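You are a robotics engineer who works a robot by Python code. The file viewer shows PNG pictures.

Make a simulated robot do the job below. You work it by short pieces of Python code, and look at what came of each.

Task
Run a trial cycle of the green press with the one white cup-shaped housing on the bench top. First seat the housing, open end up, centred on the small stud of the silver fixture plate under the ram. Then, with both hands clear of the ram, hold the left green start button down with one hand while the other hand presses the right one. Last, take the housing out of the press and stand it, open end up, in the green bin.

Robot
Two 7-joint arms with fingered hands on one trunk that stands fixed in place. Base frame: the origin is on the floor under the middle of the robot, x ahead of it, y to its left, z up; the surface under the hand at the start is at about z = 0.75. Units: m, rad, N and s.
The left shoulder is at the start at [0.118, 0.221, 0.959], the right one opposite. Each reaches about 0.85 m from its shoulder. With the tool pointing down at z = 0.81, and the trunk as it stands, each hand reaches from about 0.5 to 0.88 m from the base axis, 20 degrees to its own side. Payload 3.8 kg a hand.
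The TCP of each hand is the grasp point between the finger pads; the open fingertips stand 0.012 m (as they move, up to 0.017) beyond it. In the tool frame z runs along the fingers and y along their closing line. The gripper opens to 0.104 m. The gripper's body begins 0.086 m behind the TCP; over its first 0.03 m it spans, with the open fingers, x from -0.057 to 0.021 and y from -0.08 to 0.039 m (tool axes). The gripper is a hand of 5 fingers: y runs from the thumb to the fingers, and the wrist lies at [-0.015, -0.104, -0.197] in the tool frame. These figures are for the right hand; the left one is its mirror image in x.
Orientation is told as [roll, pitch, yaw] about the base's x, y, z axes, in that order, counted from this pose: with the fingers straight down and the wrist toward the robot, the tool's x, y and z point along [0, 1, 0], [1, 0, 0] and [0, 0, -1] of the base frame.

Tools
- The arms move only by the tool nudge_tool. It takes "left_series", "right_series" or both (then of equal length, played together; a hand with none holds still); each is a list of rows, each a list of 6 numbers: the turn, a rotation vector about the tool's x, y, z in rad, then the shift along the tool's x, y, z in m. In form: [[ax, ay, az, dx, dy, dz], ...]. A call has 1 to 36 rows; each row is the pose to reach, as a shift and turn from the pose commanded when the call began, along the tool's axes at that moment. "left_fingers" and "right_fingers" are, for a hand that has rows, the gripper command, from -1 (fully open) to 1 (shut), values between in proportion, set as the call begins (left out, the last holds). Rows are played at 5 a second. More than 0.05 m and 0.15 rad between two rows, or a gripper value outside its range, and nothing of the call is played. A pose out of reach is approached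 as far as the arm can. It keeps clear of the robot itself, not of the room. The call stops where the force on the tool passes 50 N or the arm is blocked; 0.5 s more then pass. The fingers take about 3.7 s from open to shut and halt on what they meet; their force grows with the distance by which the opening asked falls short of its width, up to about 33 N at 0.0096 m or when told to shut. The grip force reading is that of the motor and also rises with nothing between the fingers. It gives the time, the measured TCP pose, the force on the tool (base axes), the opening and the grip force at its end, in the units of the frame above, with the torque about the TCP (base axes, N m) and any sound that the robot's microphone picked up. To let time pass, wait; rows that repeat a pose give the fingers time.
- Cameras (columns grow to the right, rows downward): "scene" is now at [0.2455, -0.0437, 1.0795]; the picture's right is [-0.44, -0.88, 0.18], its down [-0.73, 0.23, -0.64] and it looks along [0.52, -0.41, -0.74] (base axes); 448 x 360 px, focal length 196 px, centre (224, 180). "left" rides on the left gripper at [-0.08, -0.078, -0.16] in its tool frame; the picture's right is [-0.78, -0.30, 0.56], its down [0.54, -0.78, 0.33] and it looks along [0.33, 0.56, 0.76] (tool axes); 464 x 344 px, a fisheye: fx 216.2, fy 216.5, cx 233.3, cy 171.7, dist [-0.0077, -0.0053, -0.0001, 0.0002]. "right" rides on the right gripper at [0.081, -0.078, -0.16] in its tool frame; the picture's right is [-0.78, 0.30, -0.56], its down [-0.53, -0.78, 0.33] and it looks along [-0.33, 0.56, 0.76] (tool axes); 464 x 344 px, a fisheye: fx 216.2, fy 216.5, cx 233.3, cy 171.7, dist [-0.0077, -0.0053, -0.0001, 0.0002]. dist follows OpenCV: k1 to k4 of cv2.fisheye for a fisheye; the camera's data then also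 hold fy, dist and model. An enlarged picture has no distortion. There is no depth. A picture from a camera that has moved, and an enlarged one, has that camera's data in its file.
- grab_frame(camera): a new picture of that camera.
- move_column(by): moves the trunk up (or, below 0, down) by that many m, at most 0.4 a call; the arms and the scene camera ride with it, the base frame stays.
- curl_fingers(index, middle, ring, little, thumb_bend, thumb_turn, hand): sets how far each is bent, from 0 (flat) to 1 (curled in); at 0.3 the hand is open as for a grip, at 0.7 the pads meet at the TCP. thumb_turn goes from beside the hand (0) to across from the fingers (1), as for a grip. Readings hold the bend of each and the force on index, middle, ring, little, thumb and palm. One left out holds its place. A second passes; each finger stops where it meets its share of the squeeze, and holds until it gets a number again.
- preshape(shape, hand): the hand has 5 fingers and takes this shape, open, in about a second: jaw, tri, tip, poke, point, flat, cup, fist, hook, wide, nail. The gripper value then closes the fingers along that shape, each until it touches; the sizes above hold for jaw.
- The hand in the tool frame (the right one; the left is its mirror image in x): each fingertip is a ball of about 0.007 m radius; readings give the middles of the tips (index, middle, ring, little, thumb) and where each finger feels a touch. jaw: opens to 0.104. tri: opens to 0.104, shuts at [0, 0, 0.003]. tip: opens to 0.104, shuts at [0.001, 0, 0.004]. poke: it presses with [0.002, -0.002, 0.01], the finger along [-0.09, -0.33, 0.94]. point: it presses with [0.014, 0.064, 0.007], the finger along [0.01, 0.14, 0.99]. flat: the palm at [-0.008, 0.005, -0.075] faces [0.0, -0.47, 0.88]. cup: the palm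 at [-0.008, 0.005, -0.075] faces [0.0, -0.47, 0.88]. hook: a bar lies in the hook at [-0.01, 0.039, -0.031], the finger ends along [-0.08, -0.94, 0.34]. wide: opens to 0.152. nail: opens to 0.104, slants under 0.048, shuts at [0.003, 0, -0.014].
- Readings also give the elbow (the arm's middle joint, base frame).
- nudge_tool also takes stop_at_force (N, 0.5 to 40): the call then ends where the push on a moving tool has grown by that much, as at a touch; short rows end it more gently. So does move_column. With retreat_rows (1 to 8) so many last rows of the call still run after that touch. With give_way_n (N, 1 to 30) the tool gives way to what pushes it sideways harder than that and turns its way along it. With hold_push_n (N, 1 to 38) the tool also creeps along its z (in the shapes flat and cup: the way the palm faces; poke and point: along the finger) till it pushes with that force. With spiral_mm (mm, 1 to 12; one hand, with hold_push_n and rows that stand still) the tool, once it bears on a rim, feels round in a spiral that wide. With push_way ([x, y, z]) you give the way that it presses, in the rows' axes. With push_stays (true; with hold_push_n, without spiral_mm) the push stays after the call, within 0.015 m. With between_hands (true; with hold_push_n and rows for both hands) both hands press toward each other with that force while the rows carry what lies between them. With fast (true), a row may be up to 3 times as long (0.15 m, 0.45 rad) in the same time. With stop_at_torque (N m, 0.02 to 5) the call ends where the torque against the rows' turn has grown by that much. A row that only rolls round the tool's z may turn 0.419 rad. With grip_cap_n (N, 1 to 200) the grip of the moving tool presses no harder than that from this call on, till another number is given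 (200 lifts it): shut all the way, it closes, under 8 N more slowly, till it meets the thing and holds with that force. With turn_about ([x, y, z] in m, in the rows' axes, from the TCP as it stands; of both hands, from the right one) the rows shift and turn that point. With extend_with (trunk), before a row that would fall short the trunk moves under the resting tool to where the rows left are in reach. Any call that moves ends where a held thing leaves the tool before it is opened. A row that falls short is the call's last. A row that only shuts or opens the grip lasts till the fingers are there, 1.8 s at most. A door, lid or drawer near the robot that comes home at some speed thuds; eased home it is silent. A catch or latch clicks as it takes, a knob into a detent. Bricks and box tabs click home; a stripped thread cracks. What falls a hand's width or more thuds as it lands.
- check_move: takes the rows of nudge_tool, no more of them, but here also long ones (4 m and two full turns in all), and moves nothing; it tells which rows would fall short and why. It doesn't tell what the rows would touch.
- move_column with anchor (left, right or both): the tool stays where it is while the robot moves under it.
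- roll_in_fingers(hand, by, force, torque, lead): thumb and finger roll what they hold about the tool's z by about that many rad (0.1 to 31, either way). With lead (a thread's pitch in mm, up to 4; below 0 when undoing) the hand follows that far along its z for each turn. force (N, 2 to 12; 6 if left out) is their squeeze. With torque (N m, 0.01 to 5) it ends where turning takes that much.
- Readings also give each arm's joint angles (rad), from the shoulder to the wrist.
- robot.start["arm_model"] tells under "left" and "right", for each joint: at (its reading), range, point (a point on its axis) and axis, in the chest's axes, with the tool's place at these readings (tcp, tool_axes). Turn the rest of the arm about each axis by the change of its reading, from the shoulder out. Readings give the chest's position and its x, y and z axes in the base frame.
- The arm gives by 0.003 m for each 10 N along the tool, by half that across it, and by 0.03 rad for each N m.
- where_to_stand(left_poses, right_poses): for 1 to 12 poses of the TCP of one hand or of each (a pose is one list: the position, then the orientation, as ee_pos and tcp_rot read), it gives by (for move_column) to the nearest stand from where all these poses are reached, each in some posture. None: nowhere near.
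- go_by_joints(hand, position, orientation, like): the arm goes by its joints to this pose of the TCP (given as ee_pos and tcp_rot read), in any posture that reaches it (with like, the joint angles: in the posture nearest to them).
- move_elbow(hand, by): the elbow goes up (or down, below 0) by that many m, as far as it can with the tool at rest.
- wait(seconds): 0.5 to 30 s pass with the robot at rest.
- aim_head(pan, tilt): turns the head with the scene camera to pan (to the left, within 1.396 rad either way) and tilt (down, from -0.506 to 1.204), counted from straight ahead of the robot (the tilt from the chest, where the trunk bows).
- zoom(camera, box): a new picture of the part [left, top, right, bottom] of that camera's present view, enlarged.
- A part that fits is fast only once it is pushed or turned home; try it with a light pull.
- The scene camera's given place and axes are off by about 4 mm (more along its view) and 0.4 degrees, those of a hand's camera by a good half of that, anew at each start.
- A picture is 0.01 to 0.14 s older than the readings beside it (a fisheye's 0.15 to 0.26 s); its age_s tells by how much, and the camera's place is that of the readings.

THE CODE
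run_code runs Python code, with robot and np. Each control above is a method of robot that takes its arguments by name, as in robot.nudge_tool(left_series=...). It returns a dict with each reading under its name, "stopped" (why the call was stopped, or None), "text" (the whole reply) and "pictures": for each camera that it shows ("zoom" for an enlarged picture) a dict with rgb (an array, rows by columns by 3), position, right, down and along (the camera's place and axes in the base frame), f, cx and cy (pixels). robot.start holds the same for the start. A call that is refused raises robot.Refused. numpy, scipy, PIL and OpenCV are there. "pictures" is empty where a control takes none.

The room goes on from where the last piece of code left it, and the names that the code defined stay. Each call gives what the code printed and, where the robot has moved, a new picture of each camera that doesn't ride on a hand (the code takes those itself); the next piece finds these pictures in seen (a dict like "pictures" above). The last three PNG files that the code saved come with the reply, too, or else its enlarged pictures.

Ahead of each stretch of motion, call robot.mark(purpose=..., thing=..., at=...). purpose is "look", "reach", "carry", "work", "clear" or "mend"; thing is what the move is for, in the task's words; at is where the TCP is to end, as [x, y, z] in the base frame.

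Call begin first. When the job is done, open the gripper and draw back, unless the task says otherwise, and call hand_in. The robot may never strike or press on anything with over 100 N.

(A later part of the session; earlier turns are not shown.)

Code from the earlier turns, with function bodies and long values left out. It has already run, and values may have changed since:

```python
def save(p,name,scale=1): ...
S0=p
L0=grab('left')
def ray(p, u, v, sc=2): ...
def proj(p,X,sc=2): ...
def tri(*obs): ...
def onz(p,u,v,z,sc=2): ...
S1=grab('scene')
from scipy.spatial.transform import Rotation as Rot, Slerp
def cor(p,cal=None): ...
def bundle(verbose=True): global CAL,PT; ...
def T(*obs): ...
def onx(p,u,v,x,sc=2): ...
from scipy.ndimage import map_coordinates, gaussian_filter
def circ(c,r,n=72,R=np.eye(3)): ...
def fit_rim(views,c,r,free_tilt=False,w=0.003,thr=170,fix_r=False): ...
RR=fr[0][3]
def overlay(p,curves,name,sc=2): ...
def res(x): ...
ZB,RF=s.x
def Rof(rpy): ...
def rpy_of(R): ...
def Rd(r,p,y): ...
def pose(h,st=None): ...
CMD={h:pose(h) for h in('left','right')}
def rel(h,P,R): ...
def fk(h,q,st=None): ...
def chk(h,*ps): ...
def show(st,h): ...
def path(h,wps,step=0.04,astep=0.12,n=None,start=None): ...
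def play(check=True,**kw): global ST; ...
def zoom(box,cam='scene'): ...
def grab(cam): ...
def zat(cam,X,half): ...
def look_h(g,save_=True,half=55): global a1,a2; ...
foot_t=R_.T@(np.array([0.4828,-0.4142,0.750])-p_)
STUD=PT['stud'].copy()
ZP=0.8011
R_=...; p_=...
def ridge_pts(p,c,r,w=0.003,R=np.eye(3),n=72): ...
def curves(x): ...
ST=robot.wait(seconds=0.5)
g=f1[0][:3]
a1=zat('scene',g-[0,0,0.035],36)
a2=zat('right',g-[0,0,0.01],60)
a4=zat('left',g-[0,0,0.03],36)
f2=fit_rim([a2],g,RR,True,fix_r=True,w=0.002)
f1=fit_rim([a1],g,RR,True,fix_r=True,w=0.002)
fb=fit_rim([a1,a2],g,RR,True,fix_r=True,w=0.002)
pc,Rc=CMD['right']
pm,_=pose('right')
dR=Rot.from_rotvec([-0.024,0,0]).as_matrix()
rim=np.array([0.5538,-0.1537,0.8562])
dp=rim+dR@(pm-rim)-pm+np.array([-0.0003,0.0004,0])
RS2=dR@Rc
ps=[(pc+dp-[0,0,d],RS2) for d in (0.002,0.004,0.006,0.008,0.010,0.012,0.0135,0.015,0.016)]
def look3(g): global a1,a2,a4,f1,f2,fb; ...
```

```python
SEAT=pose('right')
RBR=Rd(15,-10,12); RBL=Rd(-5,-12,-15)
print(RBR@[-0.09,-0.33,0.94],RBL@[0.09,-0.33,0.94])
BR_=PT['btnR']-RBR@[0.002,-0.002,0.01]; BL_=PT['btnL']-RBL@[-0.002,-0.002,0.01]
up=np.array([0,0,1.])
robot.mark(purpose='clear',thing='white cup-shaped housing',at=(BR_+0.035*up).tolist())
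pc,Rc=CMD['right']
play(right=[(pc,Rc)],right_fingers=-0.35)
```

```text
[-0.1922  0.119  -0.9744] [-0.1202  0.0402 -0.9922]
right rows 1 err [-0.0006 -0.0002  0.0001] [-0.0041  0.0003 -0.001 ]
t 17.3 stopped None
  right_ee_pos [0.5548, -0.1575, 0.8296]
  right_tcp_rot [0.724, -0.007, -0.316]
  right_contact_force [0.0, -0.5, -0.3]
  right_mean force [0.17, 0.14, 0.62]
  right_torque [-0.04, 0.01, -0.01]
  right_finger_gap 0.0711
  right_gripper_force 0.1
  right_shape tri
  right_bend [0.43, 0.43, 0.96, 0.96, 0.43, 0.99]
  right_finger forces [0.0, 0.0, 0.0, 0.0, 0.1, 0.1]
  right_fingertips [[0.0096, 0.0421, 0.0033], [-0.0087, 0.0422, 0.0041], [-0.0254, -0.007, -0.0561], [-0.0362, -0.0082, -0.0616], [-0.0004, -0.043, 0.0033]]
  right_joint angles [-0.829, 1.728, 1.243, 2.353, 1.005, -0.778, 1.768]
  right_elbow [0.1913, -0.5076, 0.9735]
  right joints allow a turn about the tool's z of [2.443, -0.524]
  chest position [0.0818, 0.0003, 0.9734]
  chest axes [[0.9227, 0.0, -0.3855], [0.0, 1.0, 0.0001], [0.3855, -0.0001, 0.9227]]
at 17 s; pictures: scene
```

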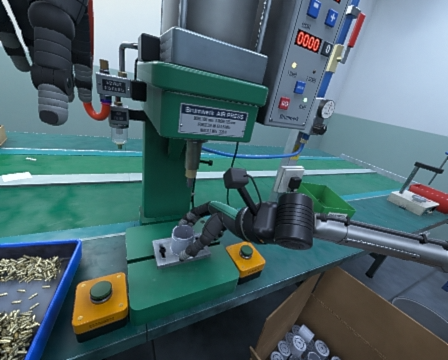

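```python
def spheres(h,tips=None):
    m=np.array([1 if h=='right' else -1,1,1.]); tips=np.array(tips if tips is not None else ST[h+'_fingertips'])*m
    S=[('cam',[0.085,-0.085,-0.1695],0.022),('cable',[0.093,-0.1,-0.19],0.008),('wrist',[-0.015,-0.104,-0.197],0.055),('flange',[-0.015,-0.072,-0.153],0.043),('flange',[-0.015,-0.055,-0.13],0.038)]
    for x in (0.004,-0.017,-0.04):
        for y,z in ((0.022,-0.078),(0.003,-0.089),(-0.016,-0.1),(-0.035,-0.11)): S.append(('palm',[x,y,z],0.018))
    for i,(nm,x) in enumerate(zip(('index','middle','ring','little'),(0.012,-0.009,-0.029,-0.048))):
        mc=np.array([x,0.025,-0.078]); t=tips[i]; curled=t[2]<-0.035
        pip=np.array([(x+t[0])/2,0.027,-0.03 if i<3 else -0.04]) if curled else np.array([(x+t[0])/2,0.032+0.5*t[1],-0.04])
        dip=np.array([t[0],0.0,-0.036 if i<3 else -0.045]) if curled else (pip+t)/2+[0,0.005,0.004]
        for a,b in((mc,pip),(pip,dip),(dip,t)):
            for s in (0.33,0.66,1): S.append((nm,a+(b-a)*s,0.0105 if a is mc else 0.0085))
    tb=np.array([0.003,-0.04,-0.095]); tm=np.array([0,-0.036+0.33*tips[4][1],-0.05]); 
    for s in np.linspace(0,1,4): S.append(('thumb',tb+(tm-tb)*s,0.02-0.007*s))
    for s in np.linspace(0.2,1,5): S.append(('thumb',tm+(tips[4]-tm)*s,0.013-0.004*s))
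    return [s[0] for s in S],np.array([s[1] for s in S])*m,np.array([s[2] for s in S])
def dbox(lo,hi):
    lo=np.array(lo);hi=np.array(hi)
    def f(P):
        q=np.maximum(lo-P,P-hi); return np.linalg.norm(np.maximum(q,0),axis=1)+np.minimum(q.max(1),0)
    return f
def dcyl(c,r,z0,z1):
    def f(P):
        q=np.c_[np.linalg.norm(P[:,:2]-np.array(c[:2]),axis=1)-r,np.maximum(z0-P[:,2],P[:,2]-z1)]; return np.linalg.norm(np.maximum(q,0),axis=1)+np.minimum(q.max(1),0)
    return f
OB=dict(head=dbox([0.484,-0.215,1.053],[0.75,-0.085,1.5]),flange=dbox([0.476,-0.222,1.10],[0.75,-0.078,1.5]),cbox=dbox([0.478,-0.308,1.078],[0.58,-0.222,1.4]),
 tip=dcyl(STUD,0.0065,0.9487,1.06),collar=dcyl(STUD,0.0105,0.966,1.06),ram=dcyl(STUD,0.0145,0.985,1.06),screw=dbox([0.533,-0.19,0.992],[0.555,-0.16,1.006]),
 col=dbox([0.66,-0.21,0.75],[0.8,-0.09,1.1]),base=dbox([0.465,-0.25,0.7],[0.66,-0.055,0.7916]),plate=dbox([0.525,-0.2083,0.7],[0.591,-0.101,0.8011]),
 boltR=dcyl(PT['boltR'],0.007,0.8,0.8093),boltL=dcyl(PT['boltL'],0.007,0.8,0.8093),btnR=dcyl(PT['btnR'],0.015,0.79,0.8101),btnL=dcyl(PT['btnL'],0.015,0.79,0.8104),
 boxR=dbox([0.472,-0.32,0.7],[0.541,-0.251,0.7946]),boxL=dbox([0.465,-0.047,0.7],[0.534,0.02,0.7946]),housing=dcyl(STUD,0.0225,0.8,0.8445),bench=dbox([0.445,-2,0.7],[1.5,2,0.75]),
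 tray=dbox([0.44,0.02,0.7],[0.68,0.3,0.82]),valve=dbox([0.58,-0.09,1.0],[0.72,0.03,1.3]))
def clear(h,ps,skip=(),tips=None,n=5,ob=None):
    N,C,r_=spheres(h,tips); out=[]
    for k,f in (ob or OB).items():
        if k in skip: continue
        D=np.array([f(p+C@R.T)-r_ for p,R in ps]); i,j=np.unravel_index(D.argmin(),D.shape); out.append((round(float(D.min()),4),k,N[j],int(i)))
    return sorted(out)[:n]
print('tray',T((S0,238,410,3),(L0,549,377)),'valve',T((S1,313,186,3),(L0,404,177)),'hose',T((S1,290,360,3),(L0,452,250)))
pc,Rc=CMD['right']
psR=path('right',[(pc+[-0.012,-0.04,0.035],Rc),(BR_+[0.005,0.01,0.05],Rd(22,-7,5)),(BR_+0.035*up,RBR)],n=9)
psL=path('left',[(BL_+[-0.012,0.005,0.14],Rd(-3,-8,-10)),(BL_+0.035*up,RBL)],n=9)
print(clear('right',[CMD['right']]+psR)); print(clear('left',[CMD['left']]+psL))
print(robot.check_move(left_series=[rel('left',*p) for p in psL],right_series=[rel('right',*p) for p in psR])['text'])
print(chk('right',*psR,(BR_-0.012*up,RBR))['text']);print(chk('left',*psL,(BL_-0.012*up,RBL))['text'])
def steps(h,ps):
    q=[CMD[h]]+ps; return np.array([[np.linalg.norm(b[0]-a[0]),Rot.from_matrix(b[1]@a[1].T).magnitude()] for a,b in zip(q,q[1:])]).max(0)
print(steps('right',psR),steps('left',psL))
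```

```text
tray (array([0.6366, 0.0285, 0.7927]), array([0.001, 0.001])) valve (array([ 0.627 , -0.0324,  1.1186]), array([0.0003, 0.0003])) hose (array([ 0.6454, -0.0131,  1.0335]), array([0.0024, 0.0024]))
[(0.009, 'housing', 'thumb', 0), (0.0116, 'plate', 'middle', 0), (0.0155, 'boltR', 'ring', 0), (0.0185, 'head', 'cam', 2), (0.0208, 'base', 'middle', 0)]
[(0.0082, 'valve', 'ring', 0), (0.018, 'tray', 'thumb', 9), (0.041, 'flange', 'cam', 0), (0.0419, 'boxL', 'thumb', 9), (0.0435, 'btnL', 'thumb', 9)]
every row is in reach
left fingertips at the last pose, as now bent (base frame): [[0.553, -0.032, 0.866], [0.559, -0.016, 0.863], [0.563, 0.0, 0.866], [0.561, 0.018, 0.883], [0.444, 0.003, 0.842]]
right fingertips at the last pose, as now bent (base frame): [[0.546, -0.271, 0.861], [0.55, -0.288, 0.856], [0.5, -0.33, 0.901], [0.502, -0.344, 0.903], [0.466, -0.298, 0.845]]
every row is in reach
right fingertips at the last pose, as now bent (base frame): [[0.546, -0.271, 0.814], [0.551, -0.288, 0.809], [0.501, -0.331, 0.854], [0.502, -0.344, 0.856], [0.466, -0.298, 0.798]]
every row is in reach
left fingertips at the last pose, as now bent (base frame): [[0.553, -0.032, 0.819], [0.559, -0.016, 0.816], [0.563, 0.0, 0.819], [0.561, 0.018, 0.836], [0.444, 0.003, 0.795]]
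[0.0334 0.1106] [0.032  0.0582]
at 17 s; pictures: scene
```

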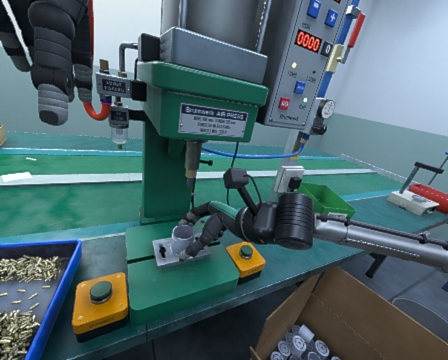

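```python
OB['tray']=dbox([0.42,0.025,0.7],[0.66,0.3,0.795]); OB['valve']=dbox([0.605,-0.09,1.0],[0.72,0.01,1.3])
robot.mark(purpose='reach',thing='green start buttons',at=BR_.tolist())
play(right=psR,left=psL,left_fingers=0.0)
ST=robot.preshape(shape='poke',hand='left'); show(ST,'left')
ST=robot.preshape(shape='poke',hand='right'); show(ST,'right')
for h in('left','right'):
    p_,R_=pose(h); print(h,p_+np.array(ST[h+'_fingertips'])@R_.T)
ideal=np.r_[STUD[:2],ZP+0.0433,RR,0,0]
a1=zat('scene',ideal[:3]-[0,0,0.03],36); overlay(a1,curves(ideal),'a.png'); print(fit_rim([a1],ideal[:3],RR,True,fix_r=True,w=0.0025))
save(grab('scene'),'b.png',3)
```

```text
left rows 9 err [-0.0011  0.0006 -0.0007] [-0.0049 -0.0003  0.0038]
t 19.8 stopped None
  left_ee_pos [0.4989, -0.0108, 0.8547]
  left_tcp_rot [-0.092, -0.211, -0.257]
  left_contact_force [-0.2, 0.3, 0.2]
  left_torque [0.01, 0.01, 0.01]
  left_finger_gap 0.0525
  left_gripper_force 0.1
  left_shape jaw
  left_bend [0.5, 0.5, 0.5, 0.5, 0.5, 1.0]
  left_finger forces [0.1, 0.0, 0.0, 0.0, 0.0, 0.0]
  left_fingertips [[-0.0051, 0.033, 0.0031], [0.0104, 0.0325, 0.0034], [0.0267, 0.0335, 0.0007], [0.0437, 0.0346, -0.0116], [-0.0006, -0.0337, 0.0032]]
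  left_joint angles [2.066, 0.691, -1.431, 2.307, 0.942, -1.414, 1.419]
  left_elbow [0.3589, 0.3838, 0.986]
  left joints allow a turn about the tool's z of [4.014, -1.745]
  right joints allow a turn about the tool's z of [2.618, -3.316]
  chest position [0.0816, 0.0003, 0.9738]
  chest axes [[0.923, 0.0, -0.3848], [0.0, 1.0, 0.0001], [0.3848, -0.0001, 0.923]]
right rows 9 err [-0.0003 -0.0001 -0.0001] [-0.0009  0.0004  0.0034]
t 19.8 stopped None
  right_ee_pos [0.5075, -0.2896, 0.8544]
  right_tcp_rot [0.261, -0.174, 0.213]
  right_contact_force [-0.3, -0.6, 0.2]
  right_torque [0.0, 0.0, 0.0]
  right_finger_gap 0.0711
  right_gripper_force 0.0
  right_shape tri
  right_bend [0.43, 0.43, 0.95, 0.96, 0.43, 0.99]
  right_finger forces [0.1, 0.0, 0.1, 0.0, 0.0, 0.0]
  right_fingertips [[0.0096, 0.0421, 0.0033], [-0.0087, 0.0422, 0.0041], [-0.0252, -0.0068, -0.0552], [-0.0362, -0.0082, -0.0616], [-0.0004, -0.043, 0.0033]]
  right_joint angles [-0.686, 1.381, 1.33, 2.253, 1.63, -0.956, 0.374]
  right_elbow [0.0987, -0.5139, 0.939]
  left joints allow a turn about the tool's z of [4.014, -1.745]
  right joints allow a turn about the tool's z of [2.618, -3.316]
  chest position [0.0816, 0.0003, 0.9738]
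  chest axes [[0.923, 0.0, -0.3848], [0.0, 1.0, 0.0001], [0.3848, -0.0001, 0.923]]
t 21.4 stopped None
  left_ee_pos [0.4989, -0.0108, 0.8551]
  left_tcp_rot [-0.092, -0.211, -0.257]
  left_contact_force [-0.5, 0.9, -0.1]
  left_torque [0.0, -0.01, -0.02]
  left_finger_gap 0.0
  left_gripper_force 0.1
  left_shape poke
  left_bend [0.7, 0.92, 0.92, 0.92, 1.0, 0.89]
  left_finger forces [0.0, 0.0, 0.1, 0.0, 0.0, 0.0]
  left_fingertips [[-0.0024, 0.001, 0.0038], [0.0085, -0.0026, -0.0449], [0.0246, -0.0064, -0.051], [0.0389, -0.0077, -0.055], [-0.014, 0.0005, -0.0371]]
  left_joint angles [2.066, 0.691, -1.429, 2.307, 0.942, -1.415, 1.419]
  left_elbow [0.3589, 0.3838, 0.986]
  chest position [0.0816, 0.0003, 0.9738]
  chest axes [[0.923, 0.0, -0.3848], [0.0, 1.0, 0.0001], [0.3848, -0.0001, 0.923]]
t 23.0 stopped None
  right_ee_pos [0.5074, -0.2895, 0.8546]
  right_tcp_rot [0.261, -0.175, 0.213]
  right_contact_force [1.5, -0.4, 0.0]
  right_torque [0.01, 0.0, 0.02]
  right_finger_gap 0.0001
  right_gripper_force 0.0
  right_shape poke
  right_bend [0.66, 0.92, 0.92, 0.92, 1.0, 0.95]
  right_finger forces [0.0, 0.0, 0.0, 0.1, 0.0, 0.0]
  right_fingertips [[0.0018, 0.006, 0.0053], [-0.0085, -0.0045, -0.0447], [-0.025, -0.007, -0.051], [-0.0392, -0.0083, -0.0549], [0.0104, 0.0015, -0.0385]]
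  right_joint angles [-0.686, 1.381, 1.33, 2.253, 1.628, -0.956, 0.375]
  right_elbow [0.0987, -0.5139, 0.939]
  chest position [0.0816, 0.0003, 0.9738]
  chest axes [[0.923, 0.0, -0.3848], [0.0, 1.0, 0.0001], [0.3848, -0.0001, 0.923]]
left [[ 0.4984 -0.0137  0.8527]
 [ 0.4886  0.0053  0.899 ]
 [ 0.4896  0.0221  0.9044]
 [ 0.4897  0.0359  0.909 ]
 [ 0.4878 -0.0095  0.895 ]]
right [[ 0.5133 -0.285   0.8511]
 [ 0.5003 -0.3112  0.8942]
 [ 0.5013 -0.329   0.8955]
 [ 0.5031 -0.3437  0.8954]
 [ 0.502  -0.2905  0.8941]]
(array([ 0.5551, -0.1541,  0.8442,  0.0207,  0.0011,  0.0019]), 72, np.float64(0.08192262707815492))
at 23 s; pictures: scene, a.png, b.png
```

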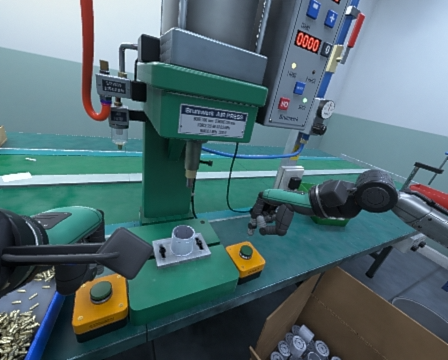

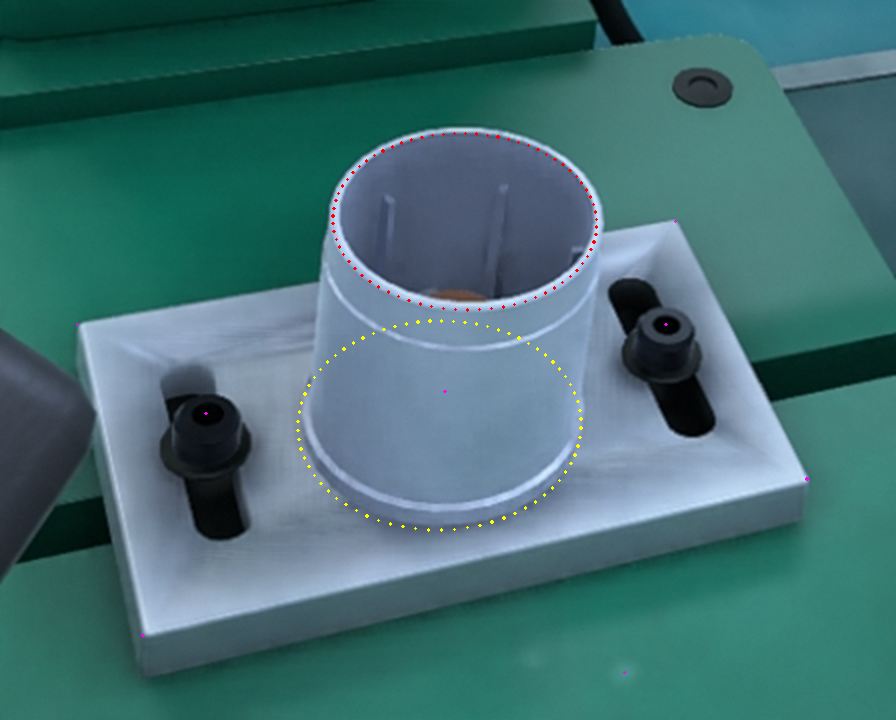

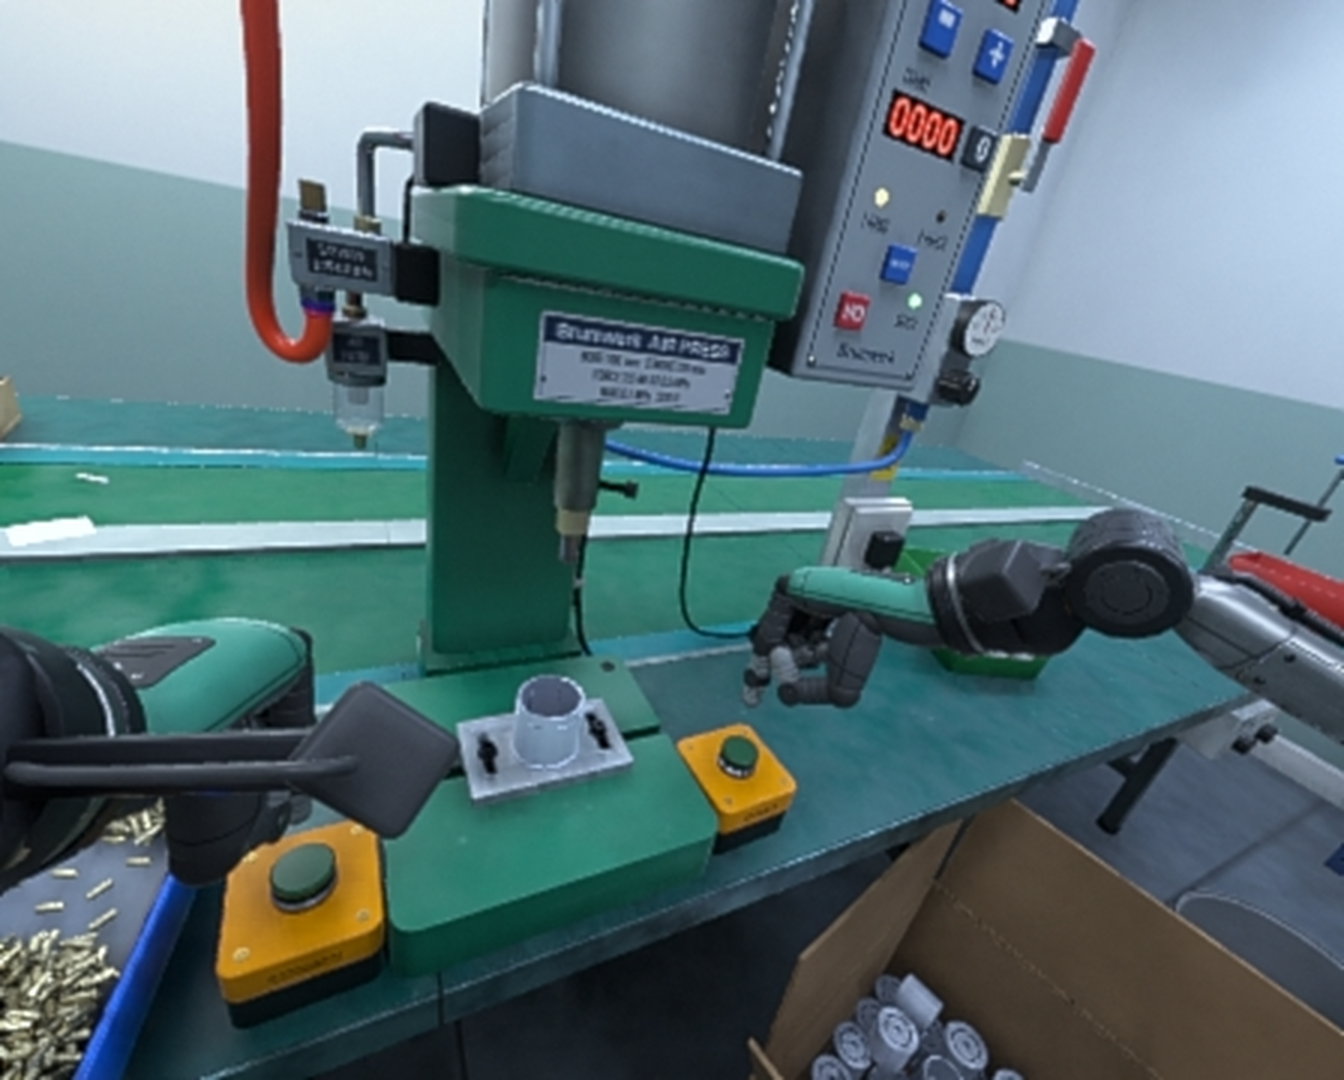

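```python
BR2=BR_+[-0.003,0,0]; BL2=BL_+[0.0005,0,0]
zl=[0.025,0.012,0.003,-0.003,-0.007,-0.0095,-0.0095,-0.0095,-0.0095,-0.0095]
zr=[0.029,0.020,0.012,0.006,0.003,-0.002,-0.006,-0.009,-0.009,-0.009]
robot.mark(purpose='work',thing='green start buttons',at=(BR2-0.006*up).tolist())
play(left=[(BL2+z*up,RBL) for z in zl],right=[(BR2+z*up,RBR) for z in zr])
print(ST['text'][-400:])
for h in('left','right'):
    p_,R_=pose(h); print(h,(p_+np.array(ST[h+'_fingertips'])@R_.T)[0])
save(grab('scene'),'a.png',3); save(zat('scene',PT['btnR'],30),'b.png',2); save(zat('left',PT['btnL'],55),'c.png',2)
```

```text
left rows 10 err [-0.0018  0.0008  0.0043] [-0.0104 -0.0061  0.0019]
t 25.4 stopped None
  left_ee_pos [0.4987, -0.0106, 0.8152]
  left_tcp_rot [-0.096, -0.218, -0.258]
  left_contact_force [-1.6, 0.1, 9.3]
  left_mean force [0.14, -0.41, 8.93]
  left_torque [-0.04, -0.02, -0.03]
  left_finger_gap 0.0
  left_gripper_force 0.1
  left_shape poke
  left_bend [0.71, 0.93, 0.95, 0.96, 1.0, 1.0]
  left_finger forces [9.4, 0.1, 0.0, 0.0, 0.0, 0.0]
  left_fingertips [[-0.0026, -0.0002, 0.0031], [0.0088, -0.0046, -0.0469], [0.0247, -0.0067, -0.0544], [0.0375, -0.009, -0.0608], [-0.0053, -0.0025, -0.041]]
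  left_touch [[-0.0044, 0.0043, 0.0112], None, None, None, None]
  left_joint angles [1.998, 0.7, -1.517, 2.33, 0.805, -1.368, 1.468]
  left_elbow [0.3608, 0.3843, 0.9704]
  left joints allow a turn about the tool's z of [4.189, -1.571]
  right joints allow a turn about the tool's z of [2.443, -3.316]
  chest position [0.0804, 0.0004, 0.9738]
  chest axes [[0.9243, -0.0002, -0.3815], [0.0, 1.0, -0.0005], [0.3815, 0.0005, 0.9243]]
  heard click, click
right rows 10 err [-0.0005 -0.0001  0.0058] [ 0.0002 -0.0096 -0.0008]
t 25.4 stopped None
  right_ee_pos [0.5043, -0.2896, 0.8163]
  right_tcp_rot [0.26, -0.184, 0.209]
  right_contact_force [0.3, -0.2, 11.5]
  right_mean force [0.76, -0.19, 10.98]
  right_torque [0.03, -0.07, -0.03]
  right_finger_gap 0.0001
  right_gripper_force 0.0
  right_shape poke
  right_bend [0.71, 0.93, 0.95, 0.96, 1.0, 1.0]
  right_finger forces [11.1, 0.1, 0.0, 0.0, 0.0, 0.1]
  right_fingertips [[0.0025, 0.0007, 0.0027], [-0.009, -0.0039, -0.0471], [-0.0252, -0.0067, -0.0547], [-0.0369, -0.0076, -0.0607], [0.0064, -0.0029, -0.0406]]
  right_touch [[-0.0026, 0.0036, 0.0102], None, None, None, None]
  right_joint angles [-0.73, 1.337, 1.237, 2.285, 1.55, -0.85, 0.36]
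  right_elbow [0.0855, -0.5131, 0.9337]
  left joints allow a turn about the tool's z of [4.189, -1.571]
  right joints allow a turn about the tool's z of [2.443, -3.316]
  chest position [0.0804, 0.0004, 0.9738]
  chest axes [[0.9243, -0.0002, -0.3815], [0.0, 1.0, -0.0005], [0.3815, 0.0005, 0.9243]]
  heard click, click
 0.36]
right_elbow: [0.0855, -0.5131, 0.9337]
left joints allow a turn about the tool's z of: [4.189, -1.571]
right joints allow a turn about the tool's z of: [2.443, -3.316]
trunk travel left (down, up): [-0.066, 0.39]
chest position: [0.0804, 0.0004, 0.9738]
chest axes: [[0.9243, -0.0002, -0.3815], [0.0, 1.0, -0.0005], [0.3815, 0.0005, 0.9243]]
head pan, tilt: [-0.494, 0.082]
heard: click, click
left [ 0.4984 -0.0135  0.8124]
right [ 0.5047 -0.2863  0.8145]
at 25 s; pictures: scene, a.png, b.png, c.png
```

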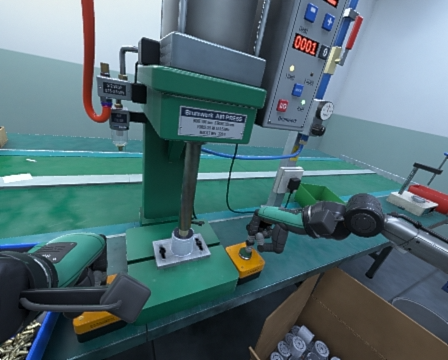

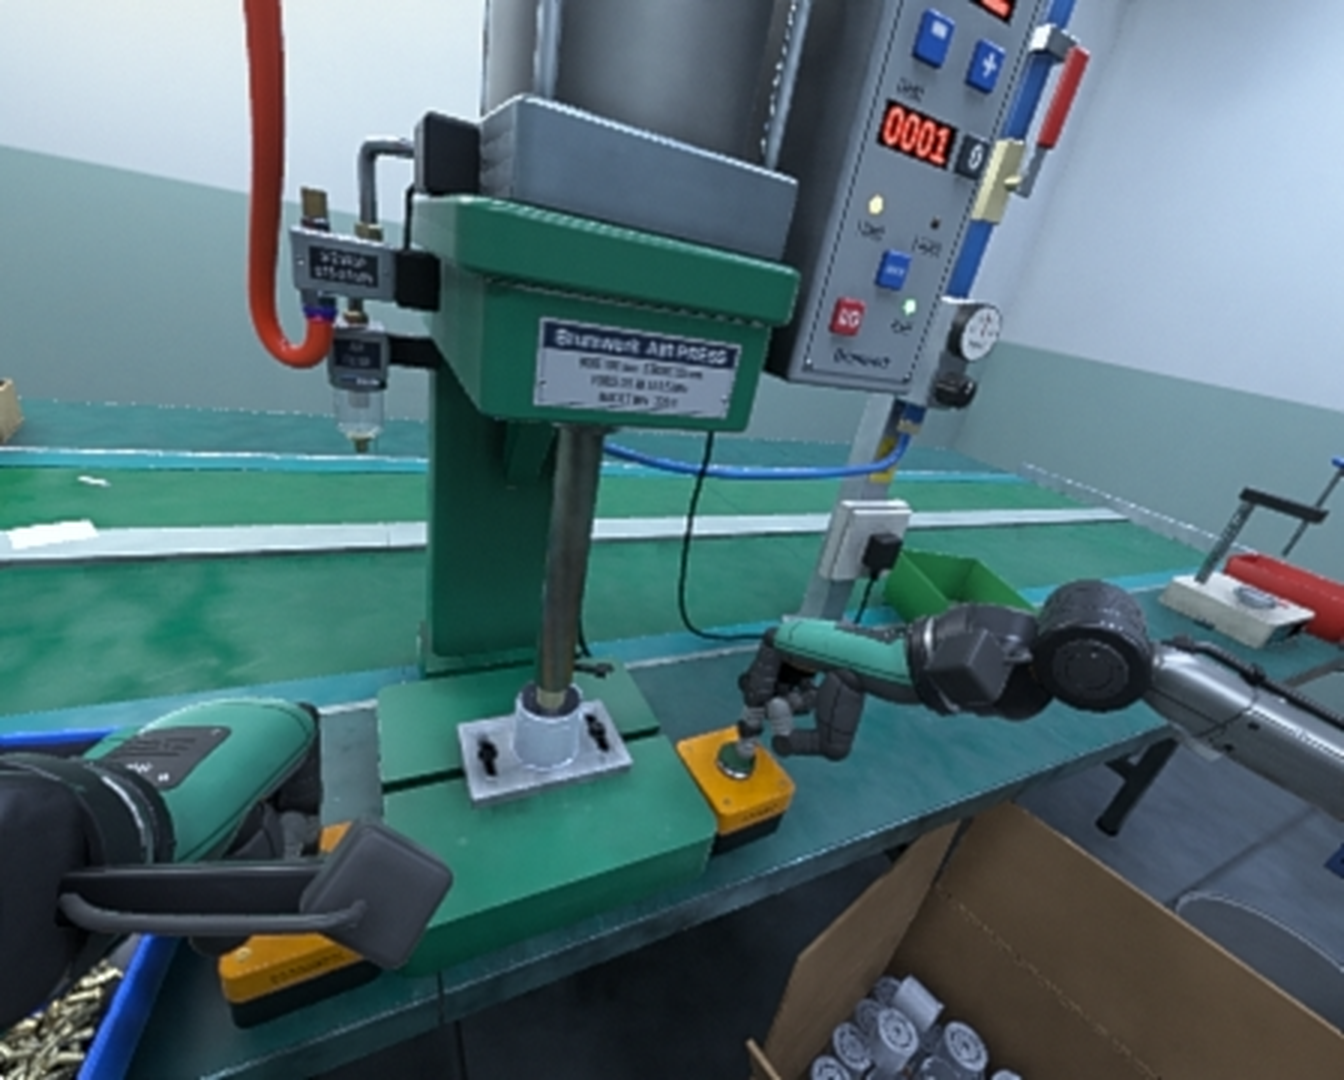

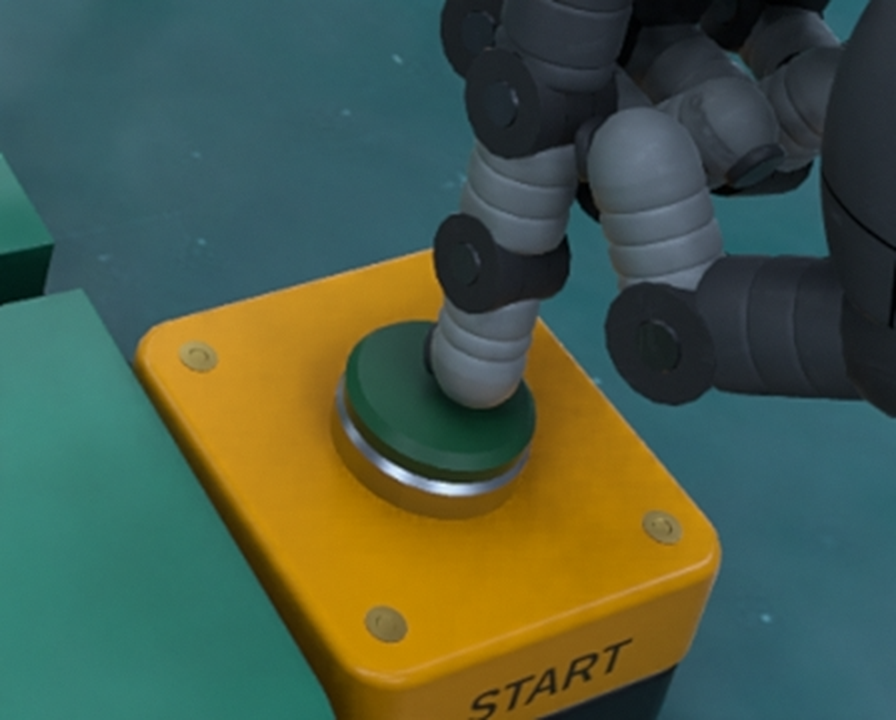

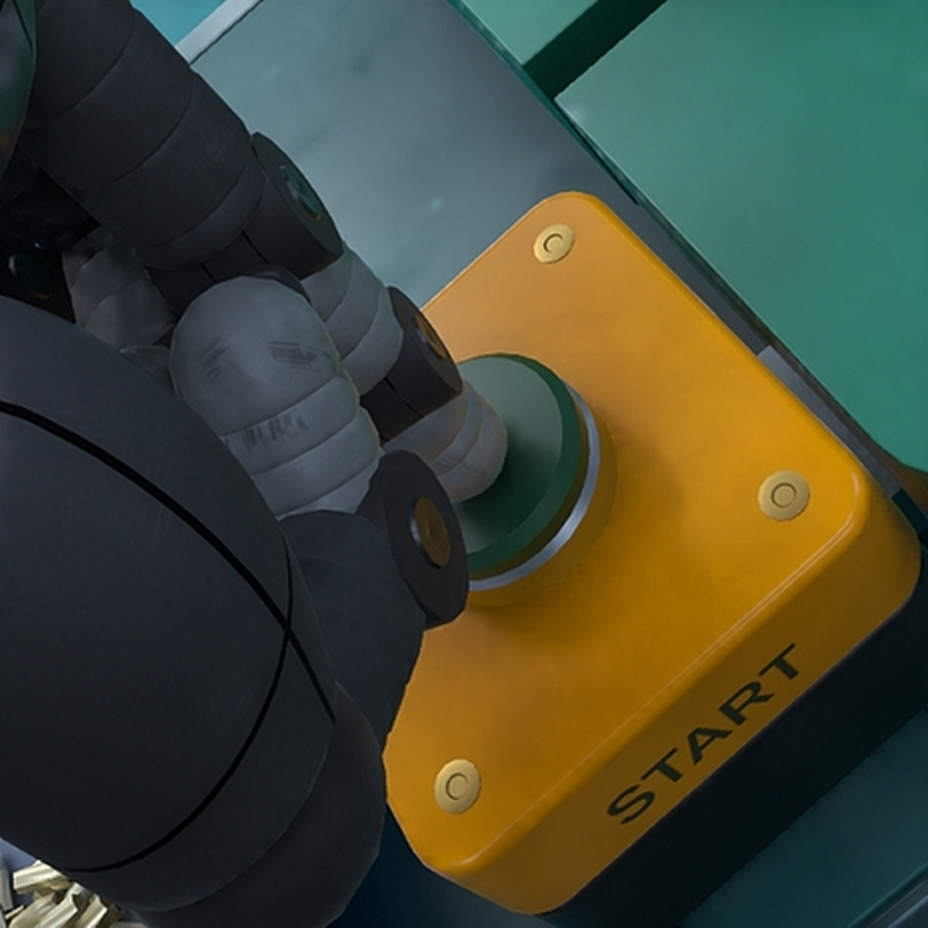

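```python
ST=robot.wait(seconds=1.0); print(ST['time'],ST['left_mean force'],ST['right_mean force'],ST.get('heard'))
save(grab('scene'),'a.png',3)
```

```text
26.4 [-0.93, -0.09, 9.09] [1.19, -0.09, 10.38] None
at 27 s; pictures: scene, a.png
```

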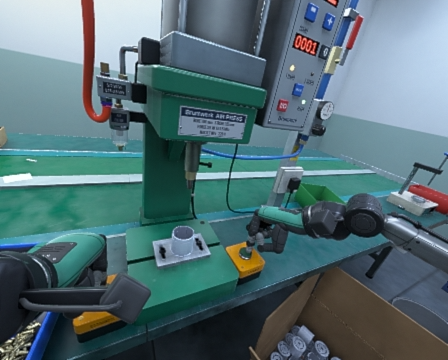

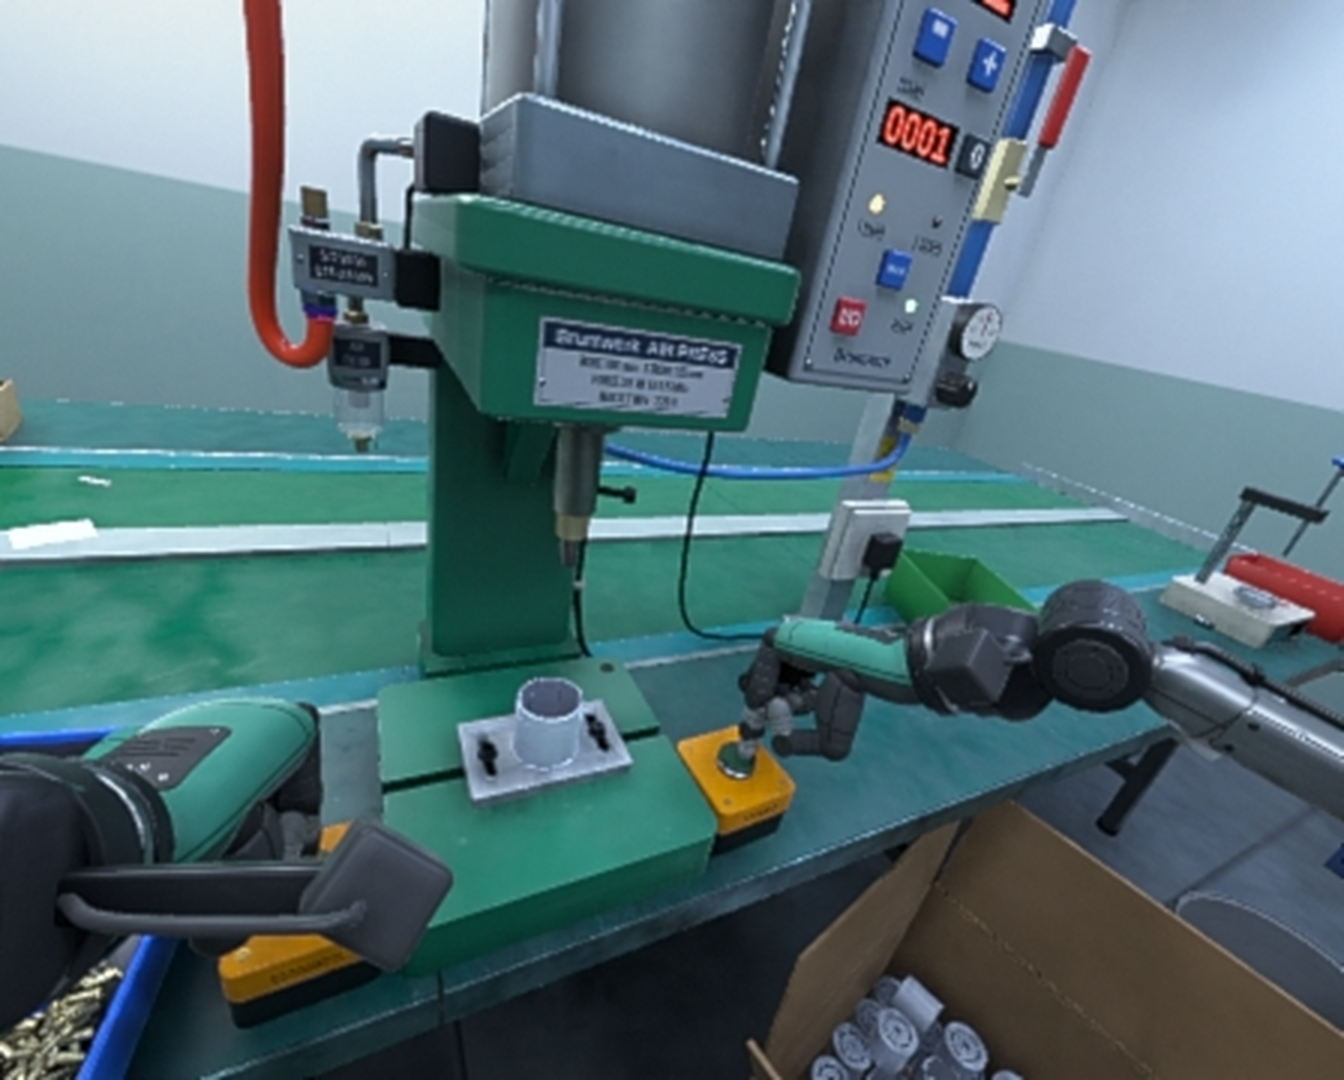

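```python
BC=np.array([[0.7503,-0.6981],[0.7110,-0.8120],[0.5415,-0.7520],[0.5825,-0.6340]])
bc=BC.mean(0); ax=(BC[0]+BC[1]-BC[2]-BC[3])/2; BLn=np.linalg.norm(ax); ax/=BLn; ay=np.array([-ax[1],ax[0]]); BW=((BC[0]+BC[3]-BC[1]-BC[2])/2)@ay
print(bc,np.degrees(np.arctan2(ax[1],ax[0])),BLn,BW); ZT=0.829; ZF=0.756
def dbin(P):
    a=(P[:,:2]-bc)@ax; b=(P[:,:2]-bc)@ay; t=np.clip((ZT-P[:,2])/0.075,0,1)*0.007
    din=np.minimum(BLn/2-0.002-t-abs(a),BW/2-0.002-t-abs(b)); dz=np.maximum(P[:,2]-ZT,0)
    return np.where(dz>0,np.where(din>0,np.hypot(din,dz),dz),din)
def tipsfor(g): return [[0.009,g/2+0.007,0.004],[-0.009,g/2+0.007,0.004],[-0.025,-0.0067,-0.0547],[-0.0365,-0.008,-0.0628],[0,-g/2-0.008,0.003]]
GH=0.029
for th in (15,20,25,30,35,40):
    row=[]
    for yw in (-45,-30,-15,0):
        R=Rd(th,0,yw); P=np.r_[STUD[:2],ZP+GH]-0.004*R[:,2]
        c=clear('right',[(P,R),(P+0.012*up,R)],skip=('housing','plate','base','boltL','boltR'),tips=tipsfor(0.07),n=2)
        row.append((yw,[(a,b,c_) for a,b,c_,d in c]))
    print(th,row)
    N,C,r_=spheres('right',tipsfor(0.058)); res=[]
    for yw in range(-130,21,15):
        R=Rd(th,0,yw); best=(-1,)
        for a in np.arange(-0.06,0.061,0.005):
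            for b in np.arange(-0.03,0.031,0.0025):
                Gc=np.r_[bc+a*ax+b*ay,ZF+GH]; P=Gc-0.004*R[:,2]
                d=min((dbin(P+C@R.T)-r_).min(),dbin(np.array([Gc-GH*up]))[0]-RF)
                if d>best[0]: best=(round(d,4),round(a,3),round(b,4))
        res.append((yw,*[float(x) for x in best]))
    print('   bin',res)
```

```text
[ 0.6463 -0.724 ] -20.19966547692273 0.17970260153932108 0.12268200243709892
15 [(-45, [(-0.0004, 'head', 'wrist'), (0.003, 'tip', 'palm')]), (-30, [(0.0002, 'head', 'cam'), (0.003, 'tip', 'palm')]), (-15, [(-0.003, 'head', 'wrist'), (0.003, 'tip', 'palm')]), (0, [(-0.0149, 'head', 'wrist'), (-0.0014, 'cbox', 'wrist')])]
   bin [(-130, -0.0007, 0.055, -0.0), (-115, -0.0008, -0.015, -0.0), (-100, -0.0013, -0.025, 0.005), (-85, 0.0022, -0.03, 0.0075), (-70, 0.0041, 0.035, 0.0125), (-55, 0.0054, 0.025, 0.02), (-40, 0.0068, 0.02, 0.0225), (-25, 0.0081, 0.015, 0.02), (-10, 0.0118, 0.01, 0.0175), (5, 0.013, -0.025, 0.01), (20, 0.009, -0.035, 0.005)]
20 [(-45, [(-0.0022, 'head', 'cam'), (0.0101, 'tip', 'palm')]), (-30, [(-0.0032, 'head', 'cam'), (0.0101, 'tip', 'palm')]), (-15, [(-0.002, 'head', 'cam'), (0.0101, 'tip', 'palm')]), (0, [(-0.0065, 'head', 'wrist'), (0.0042, 'cbox', 'wrist')])]
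   bin [(-130, -0.0008, 0.055, -0.0025), (-115, -0.0011, -0.01, -0.0), (-100, -0.0008, -0.015, 0.005), (-85, 0.0016, -0.02, 0.01), (-70, 0.0022, -0.025, 0.015), (-55, 0.0028, 0.03, 0.0225), (-40, 0.0032, -0.02, 0.025), (-25, 0.0043, 0.02, 0.025), (-10, 0.0082, -0.02, 0.02), (5, 0.0094, -0.03, 0.0125), (20, 0.0078, 0.005, 0.0075)]
25 [(-45, [(-0.0043, 'head', 'cam'), (0.0178, 'tip', 'palm')]), (-30, [(-0.0042, 'head', 'cam'), (0.0178, 'tip', 'palm')]), (-15, [(-0.001, 'head', 'cam'), (0.0178, 'tip', 'palm')]), (0, [(0.0012, 'head', 'cam'), (0.0113, 'cbox', 'wrist')])]
   bin [(-130, -0.0019, -0.0, -0.005), (-115, -0.0024, 0.06, -0.0), (-100, -0.001, -0.01, 0.005), (-85, 0.0015, -0.015, 0.01), (-70, 0.0008, -0.025, 0.0175), (-55, 0.0005, 0.035, 0.025), (-40, 0.0005, -0.02, 0.0275), (-25, 0.0016, 0.025, 0.0275), (-10, 0.0043, 0.015, 0.025), (5, 0.0069, -0.03, 0.0175), (20, 0.0067, -0.0, 0.01)]
30 [(-45, [(-0.0039, 'head', 'cam'), (0.0258, 'tip', 'palm')]), (-30, [(-0.0012, 'head', 'cam'), (0.0258, 'tip', 'palm')]), (-15, [(0.0019, 'head', 'cam'), (0.0258, 'tip', 'palm')]), (0, [(0.0016, 'head', 'cam'), (0.0198, 'cbox', 'wrist')])]
   bin [(-130, -0.0028, 0.06, -0.005), (-115, -0.0025, 0.06, -0.0025), (-100, -0.0016, -0.0, 0.005), (-85, 0.0005, 0.05, 0.0125), (-70, -0.0026, 0.045, 0.02), (-55, -0.004, 0.04, 0.0275), (-40, -0.0052, 0.035, 0.03), (-25, -0.004, 0.03, 0.03), (-10, -0.0003, 0.02, 0.0275), (5, 0.0012, -0.04, 0.0225), (20, 0.003, -0.04, 0.015)]
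35 [(-45, [(0.001, 'head', 'cam'), (0.0339, 'tip', 'palm')]), (-30, [(0.0053, 'head', 'cam'), (0.0339, 'tip', 'palm')]), (-15, [(0.0062, 'head', 'cam'), (0.0339, 'tip', 'palm')]), (0, [(0.003, 'head', 'cam'), (0.0296, 'cbox', 'wrist')])]
   bin [(-130, -0.0032, 0.01, -0.0075), (-115, -0.0023, 0.06, -0.0025), (-100, -0.0024, 0.06, 0.005), (-85, -0.0, 0.005, 0.0125), (-70, -0.0045, 0.05, 0.0225), (-55, -0.0067, -0.02, 0.03), (-40, -0.0112, 0.04, 0.03), (-25, -0.01, -0.03, 0.03), (-10, -0.0074, -0.04, 0.03), (5, -0.0042, -0.045, 0.0275), (20, -0.0017, -0.0, 0.02)]
40 [(-45, [(0.0107, 'head', 'cam'), (0.042, 'tip', 'palm')]), (-30, [(0.0136, 'head', 'cam'), (0.042, 'tip', 'palm')]), (-15, [(0.0116, 'head', 'cam'), (0.042, 'tip', 'palm')]), (0, [(0.0058, 'head', 'cam'), (0.0315, 'cbox', 'cable')])]
   bin [(-130, -0.0035, 0.015, -0.0075), (-115, -0.0024, 0.06, -0.0025), (-100, -0.0027, 0.025, 0.0075), (-85, -0.0019, 0.055, 0.015), (-70, -0.0065, 0.005, 0.025), (-55, -0.0103, -0.025, 0.03), (-40, -0.0152, 0.045, 0.03), (-25, -0.0165, 0.045, 0.03), (-10, -0.0162, -0.045, 0.03), (5, -0.0091, 0.02, 0.03), (20, -0.008, -0.055, 0.02)]
at 27 s; pictures: none, as the robot has not moved
```

```python
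aa,bb=np.meshgrid(np.arange(-0.06,0.061,0.005),np.arange(-0.03,0.031,0.0025)); aa=aa.ravel();bb=bb.ravel()
for th in (10,14,18,22):
  for pt in (-6,-10,-14,-18):
    row=[]
    for yw in (-30,-15,0):
        R=Rd(th,pt,yw); P=np.r_[STUD[:2],ZP+GH]-0.004*R[:,2]
        c=clear('right',[(P,R),(P+0.012*up,R)],skip=('housing','plate','base','boltL','boltR'),tips=tipsfor(0.07),n=12)
        d={b:a for a,b,_,_ in c}; w=np.linalg.norm(P+R@[-0.015,-0.104,-0.197]-[0.118,-0.2215,0.9587])
        row.append((yw,d['head'],d['tip'],round(float(w),3)))
    N,C,r_=spheres('right',tipsfor(0.058)); res=[]
    for yw in (-40,-25,-10,5,20):
        R=Rd(th,pt,yw); Gc=np.c_[bc+aa[:,None]*ax+bb[:,None]*ay,np.full(len(aa),ZF+GH)]; P=Gc-0.004*R[:,2]
        D=np.minimum((dbin((P[:,None]+(C@R.T)[None]).reshape(-1,3)).reshape(len(aa),-1)-r_).min(1),dbin(Gc-GH*up)-RF); i=D.argmax()
        res.append((yw,round(float(D[i]),4),round(float(aa[i]),3),round(float(bb[i]),4)))
    print(th,pt,row,'\n     bin',res)
```

```text
10 -6 [(-30, 0.0129, -0.0017, 0.321), (-15, 0.0133, -0.0017, 0.313), (0, 0.0055, -0.0017, 0.317)] 
     bin [(-40, 0.0101, -0.01, 0.0175), (-25, 0.0118, 0.01, 0.0175), (-10, 0.0143, 0.01, 0.015), (5, 0.0137, -0.005, 0.01), (20, 0.0096, 0.01, 0.005)]
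10 -10 [(-30, 0.0266, 0.001, 0.311), (-15, 0.0281, 0.001, 0.3), (0, 0.0208, 0.001, 0.304)] 
     bin [(-40, 0.0117, 0.005, 0.0175), (-25, 0.0118, 0.01, 0.0175), (-10, 0.0143, 0.01, 0.015), (5, 0.014, -0.01, 0.01), (20, 0.0085, -0.005, 0.0075)]
10 -14 [(-30, 0.0403, 0.0046, 0.302), (-15, 0.0428, 0.0046, 0.288), (0, 0.036, 0.0046, 0.291)] 
     bin [(-40, 0.0118, 0.01, 0.0175), (-25, 0.0118, 0.01, 0.0175), (-10, 0.0143, 0.01, 0.015), (5, 0.0125, 0.01, 0.0125), (20, 0.0076, 0.01, 0.01)]
10 -18 [(-30, 0.054, 0.0048, 0.294), (-15, 0.0574, 0.0048, 0.277), (0, 0.0511, 0.0048, 0.278)] 
     bin [(-40, 0.0124, 0.005, 0.015), (-25, 0.0122, 0.005, 0.015), (-10, 0.0143, 0.01, 0.015), (5, 0.0119, 0.005, 0.0125), (20, 0.0068, 0.01, 0.0125)]
14 -6 [(-30, 0.015, 0.0024, 0.311), (-15, 0.0158, 0.0024, 0.307), (0, 0.007, 0.0024, 0.317)] 
     bin [(-40, 0.0085, -0.01, 0.02), (-25, 0.0093, -0.005, 0.02), (-10, 0.0121, -0.01, 0.015), (5, 0.0117, -0.005, 0.0125), (20, 0.0082, 0.01, 0.0075)]
14 -10 [(-30, 0.0259, 0.0049, 0.301), (-15, 0.029, 0.0049, 0.295), (0, 0.0222, 0.0049, 0.303)] 
     bin [(-40, 0.0093, -0.005, 0.02), (-25, 0.0093, -0.005, 0.02), (-10, 0.0118, 0.01, 0.0175), (5, 0.0117, -0.01, 0.0125), (20, 0.0073, -0.025, 0.0075)]
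14 -14 [(-30, 0.0387, 0.007, 0.292), (-15, 0.0429, 0.007, 0.283), (0, 0.0372, 0.007, 0.291)] 
     bin [(-40, 0.0093, 0.01, 0.02), (-25, 0.0094, 0.005, 0.0175), (-10, 0.0118, 0.01, 0.0175), (5, 0.0102, 0.01, 0.015), (20, 0.0062, 0.01, 0.0125)]
14 -18 [(-30, 0.0524, 0.0073, 0.284), (-15, 0.0572, 0.0073, 0.272), (0, 0.0521, 0.0073, 0.279)] 
     bin [(-40, 0.0103, 0.005, 0.0175), (-25, 0.01, 0.005, 0.0175), (-10, 0.0118, 0.01, 0.0175), (5, 0.0099, -0.01, 0.015), (20, 0.0046, 0.01, 0.015)]
18 -6 [(-30, 0.0092, 0.0077, 0.302), (-15, 0.016, 0.0077, 0.302), (0, 0.0109, 0.0077, 0.317)] 
     bin [(-40, 0.0065, -0.01, 0.0225), (-25, 0.0068, 0.01, 0.0225), (-10, 0.0093, -0.005, 0.02), (5, 0.0095, 0.01, 0.015), (20, 0.0068, -0.025, 0.0075)]
18 -10 [(-30, 0.0214, 0.0098, 0.292), (-15, 0.0298, 0.0098, 0.29), (0, 0.0255, 0.0098, 0.304)] 
     bin [(-40, 0.0068, 0.01, 0.0225), (-25, 0.0068, 0.01, 0.0225), (-10, 0.0093, -0.005, 0.02), (5, 0.0096, -0.01, 0.015), (20, 0.0065, -0.025, 0.01)]
18 -14 [(-30, 0.0351, 0.0107, 0.283), (-15, 0.0439, 0.0107, 0.278), (0, 0.0401, 0.0107, 0.291)] 
     bin [(-40, 0.0075, 0.005, 0.02), (-25, 0.0077, 0.005, 0.02), (-10, 0.0093, -0.005, 0.02), (5, 0.008, 0.01, 0.0175), (20, 0.0043, -0.025, 0.0125)]
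18 -18 [(-30, 0.0494, 0.0109, 0.275), (-15, 0.0582, 0.0109, 0.268), (0, 0.0547, 0.0109, 0.28)] 
     bin [(-40, 0.0087, 0.005, 0.02), (-25, 0.0084, 0.005, 0.02), (-10, 0.0093, 0.01, 0.02), (5, 0.0084, -0.01, 0.0175), (20, 0.003, -0.025, 0.015)]
22 -6 [(-30, 0.0093, 0.0136, 0.293), (-15, 0.0174, 0.0136, 0.298), (0, 0.0176, 0.0136, 0.317)] 
     bin [(-40, 0.0033, -0.01, 0.025), (-25, 0.0043, 0.01, 0.025), (-10, 0.0068, 0.01, 0.0225), (5, 0.0074, -0.015, 0.015), (20, 0.0066, -0.025, 0.01)]
22 -10 [(-30, 0.0215, 0.0154, 0.283), (-15, 0.0315, 0.0154, 0.286), (0, 0.0313, 0.0154, 0.305)] 
     bin [(-40, 0.0043, 0.01, 0.025), (-25, 0.0043, 0.01, 0.025), (-10, 0.0068, 0.01, 0.0225), (5, 0.0077, -0.005, 0.0175), (20, 0.0049, -0.025, 0.0125)]
22 -14 [(-30, 0.0351, 0.0152, 0.274), (-15, 0.0458, 0.0152, 0.275), (0, 0.0451, 0.0152, 0.293)] 
     bin [(-40, 0.0044, 0.005, 0.0225), (-25, 0.0043, 0.01, 0.025), (-10, 0.0068, 0.01, 0.0225), (5, 0.0068, -0.01, 0.0175), (20, 0.003, -0.025, 0.015)]
22 -18 [(-30, 0.0493, 0.0153, 0.266), (-15, 0.0602, 0.0153, 0.265), (0, 0.0591, 0.0153, 0.282)] 
     bin [(-40, 0.0058, 0.015, 0.0225), (-25, 0.0048, 0.005, 0.0225), (-10, 0.0068, 0.01, 0.0225), (5, 0.0064, 0.01, 0.02), (20, 0.002, -0.025, 0.0175)]
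at 27 s; pictures: none, as the robot has not moved
```

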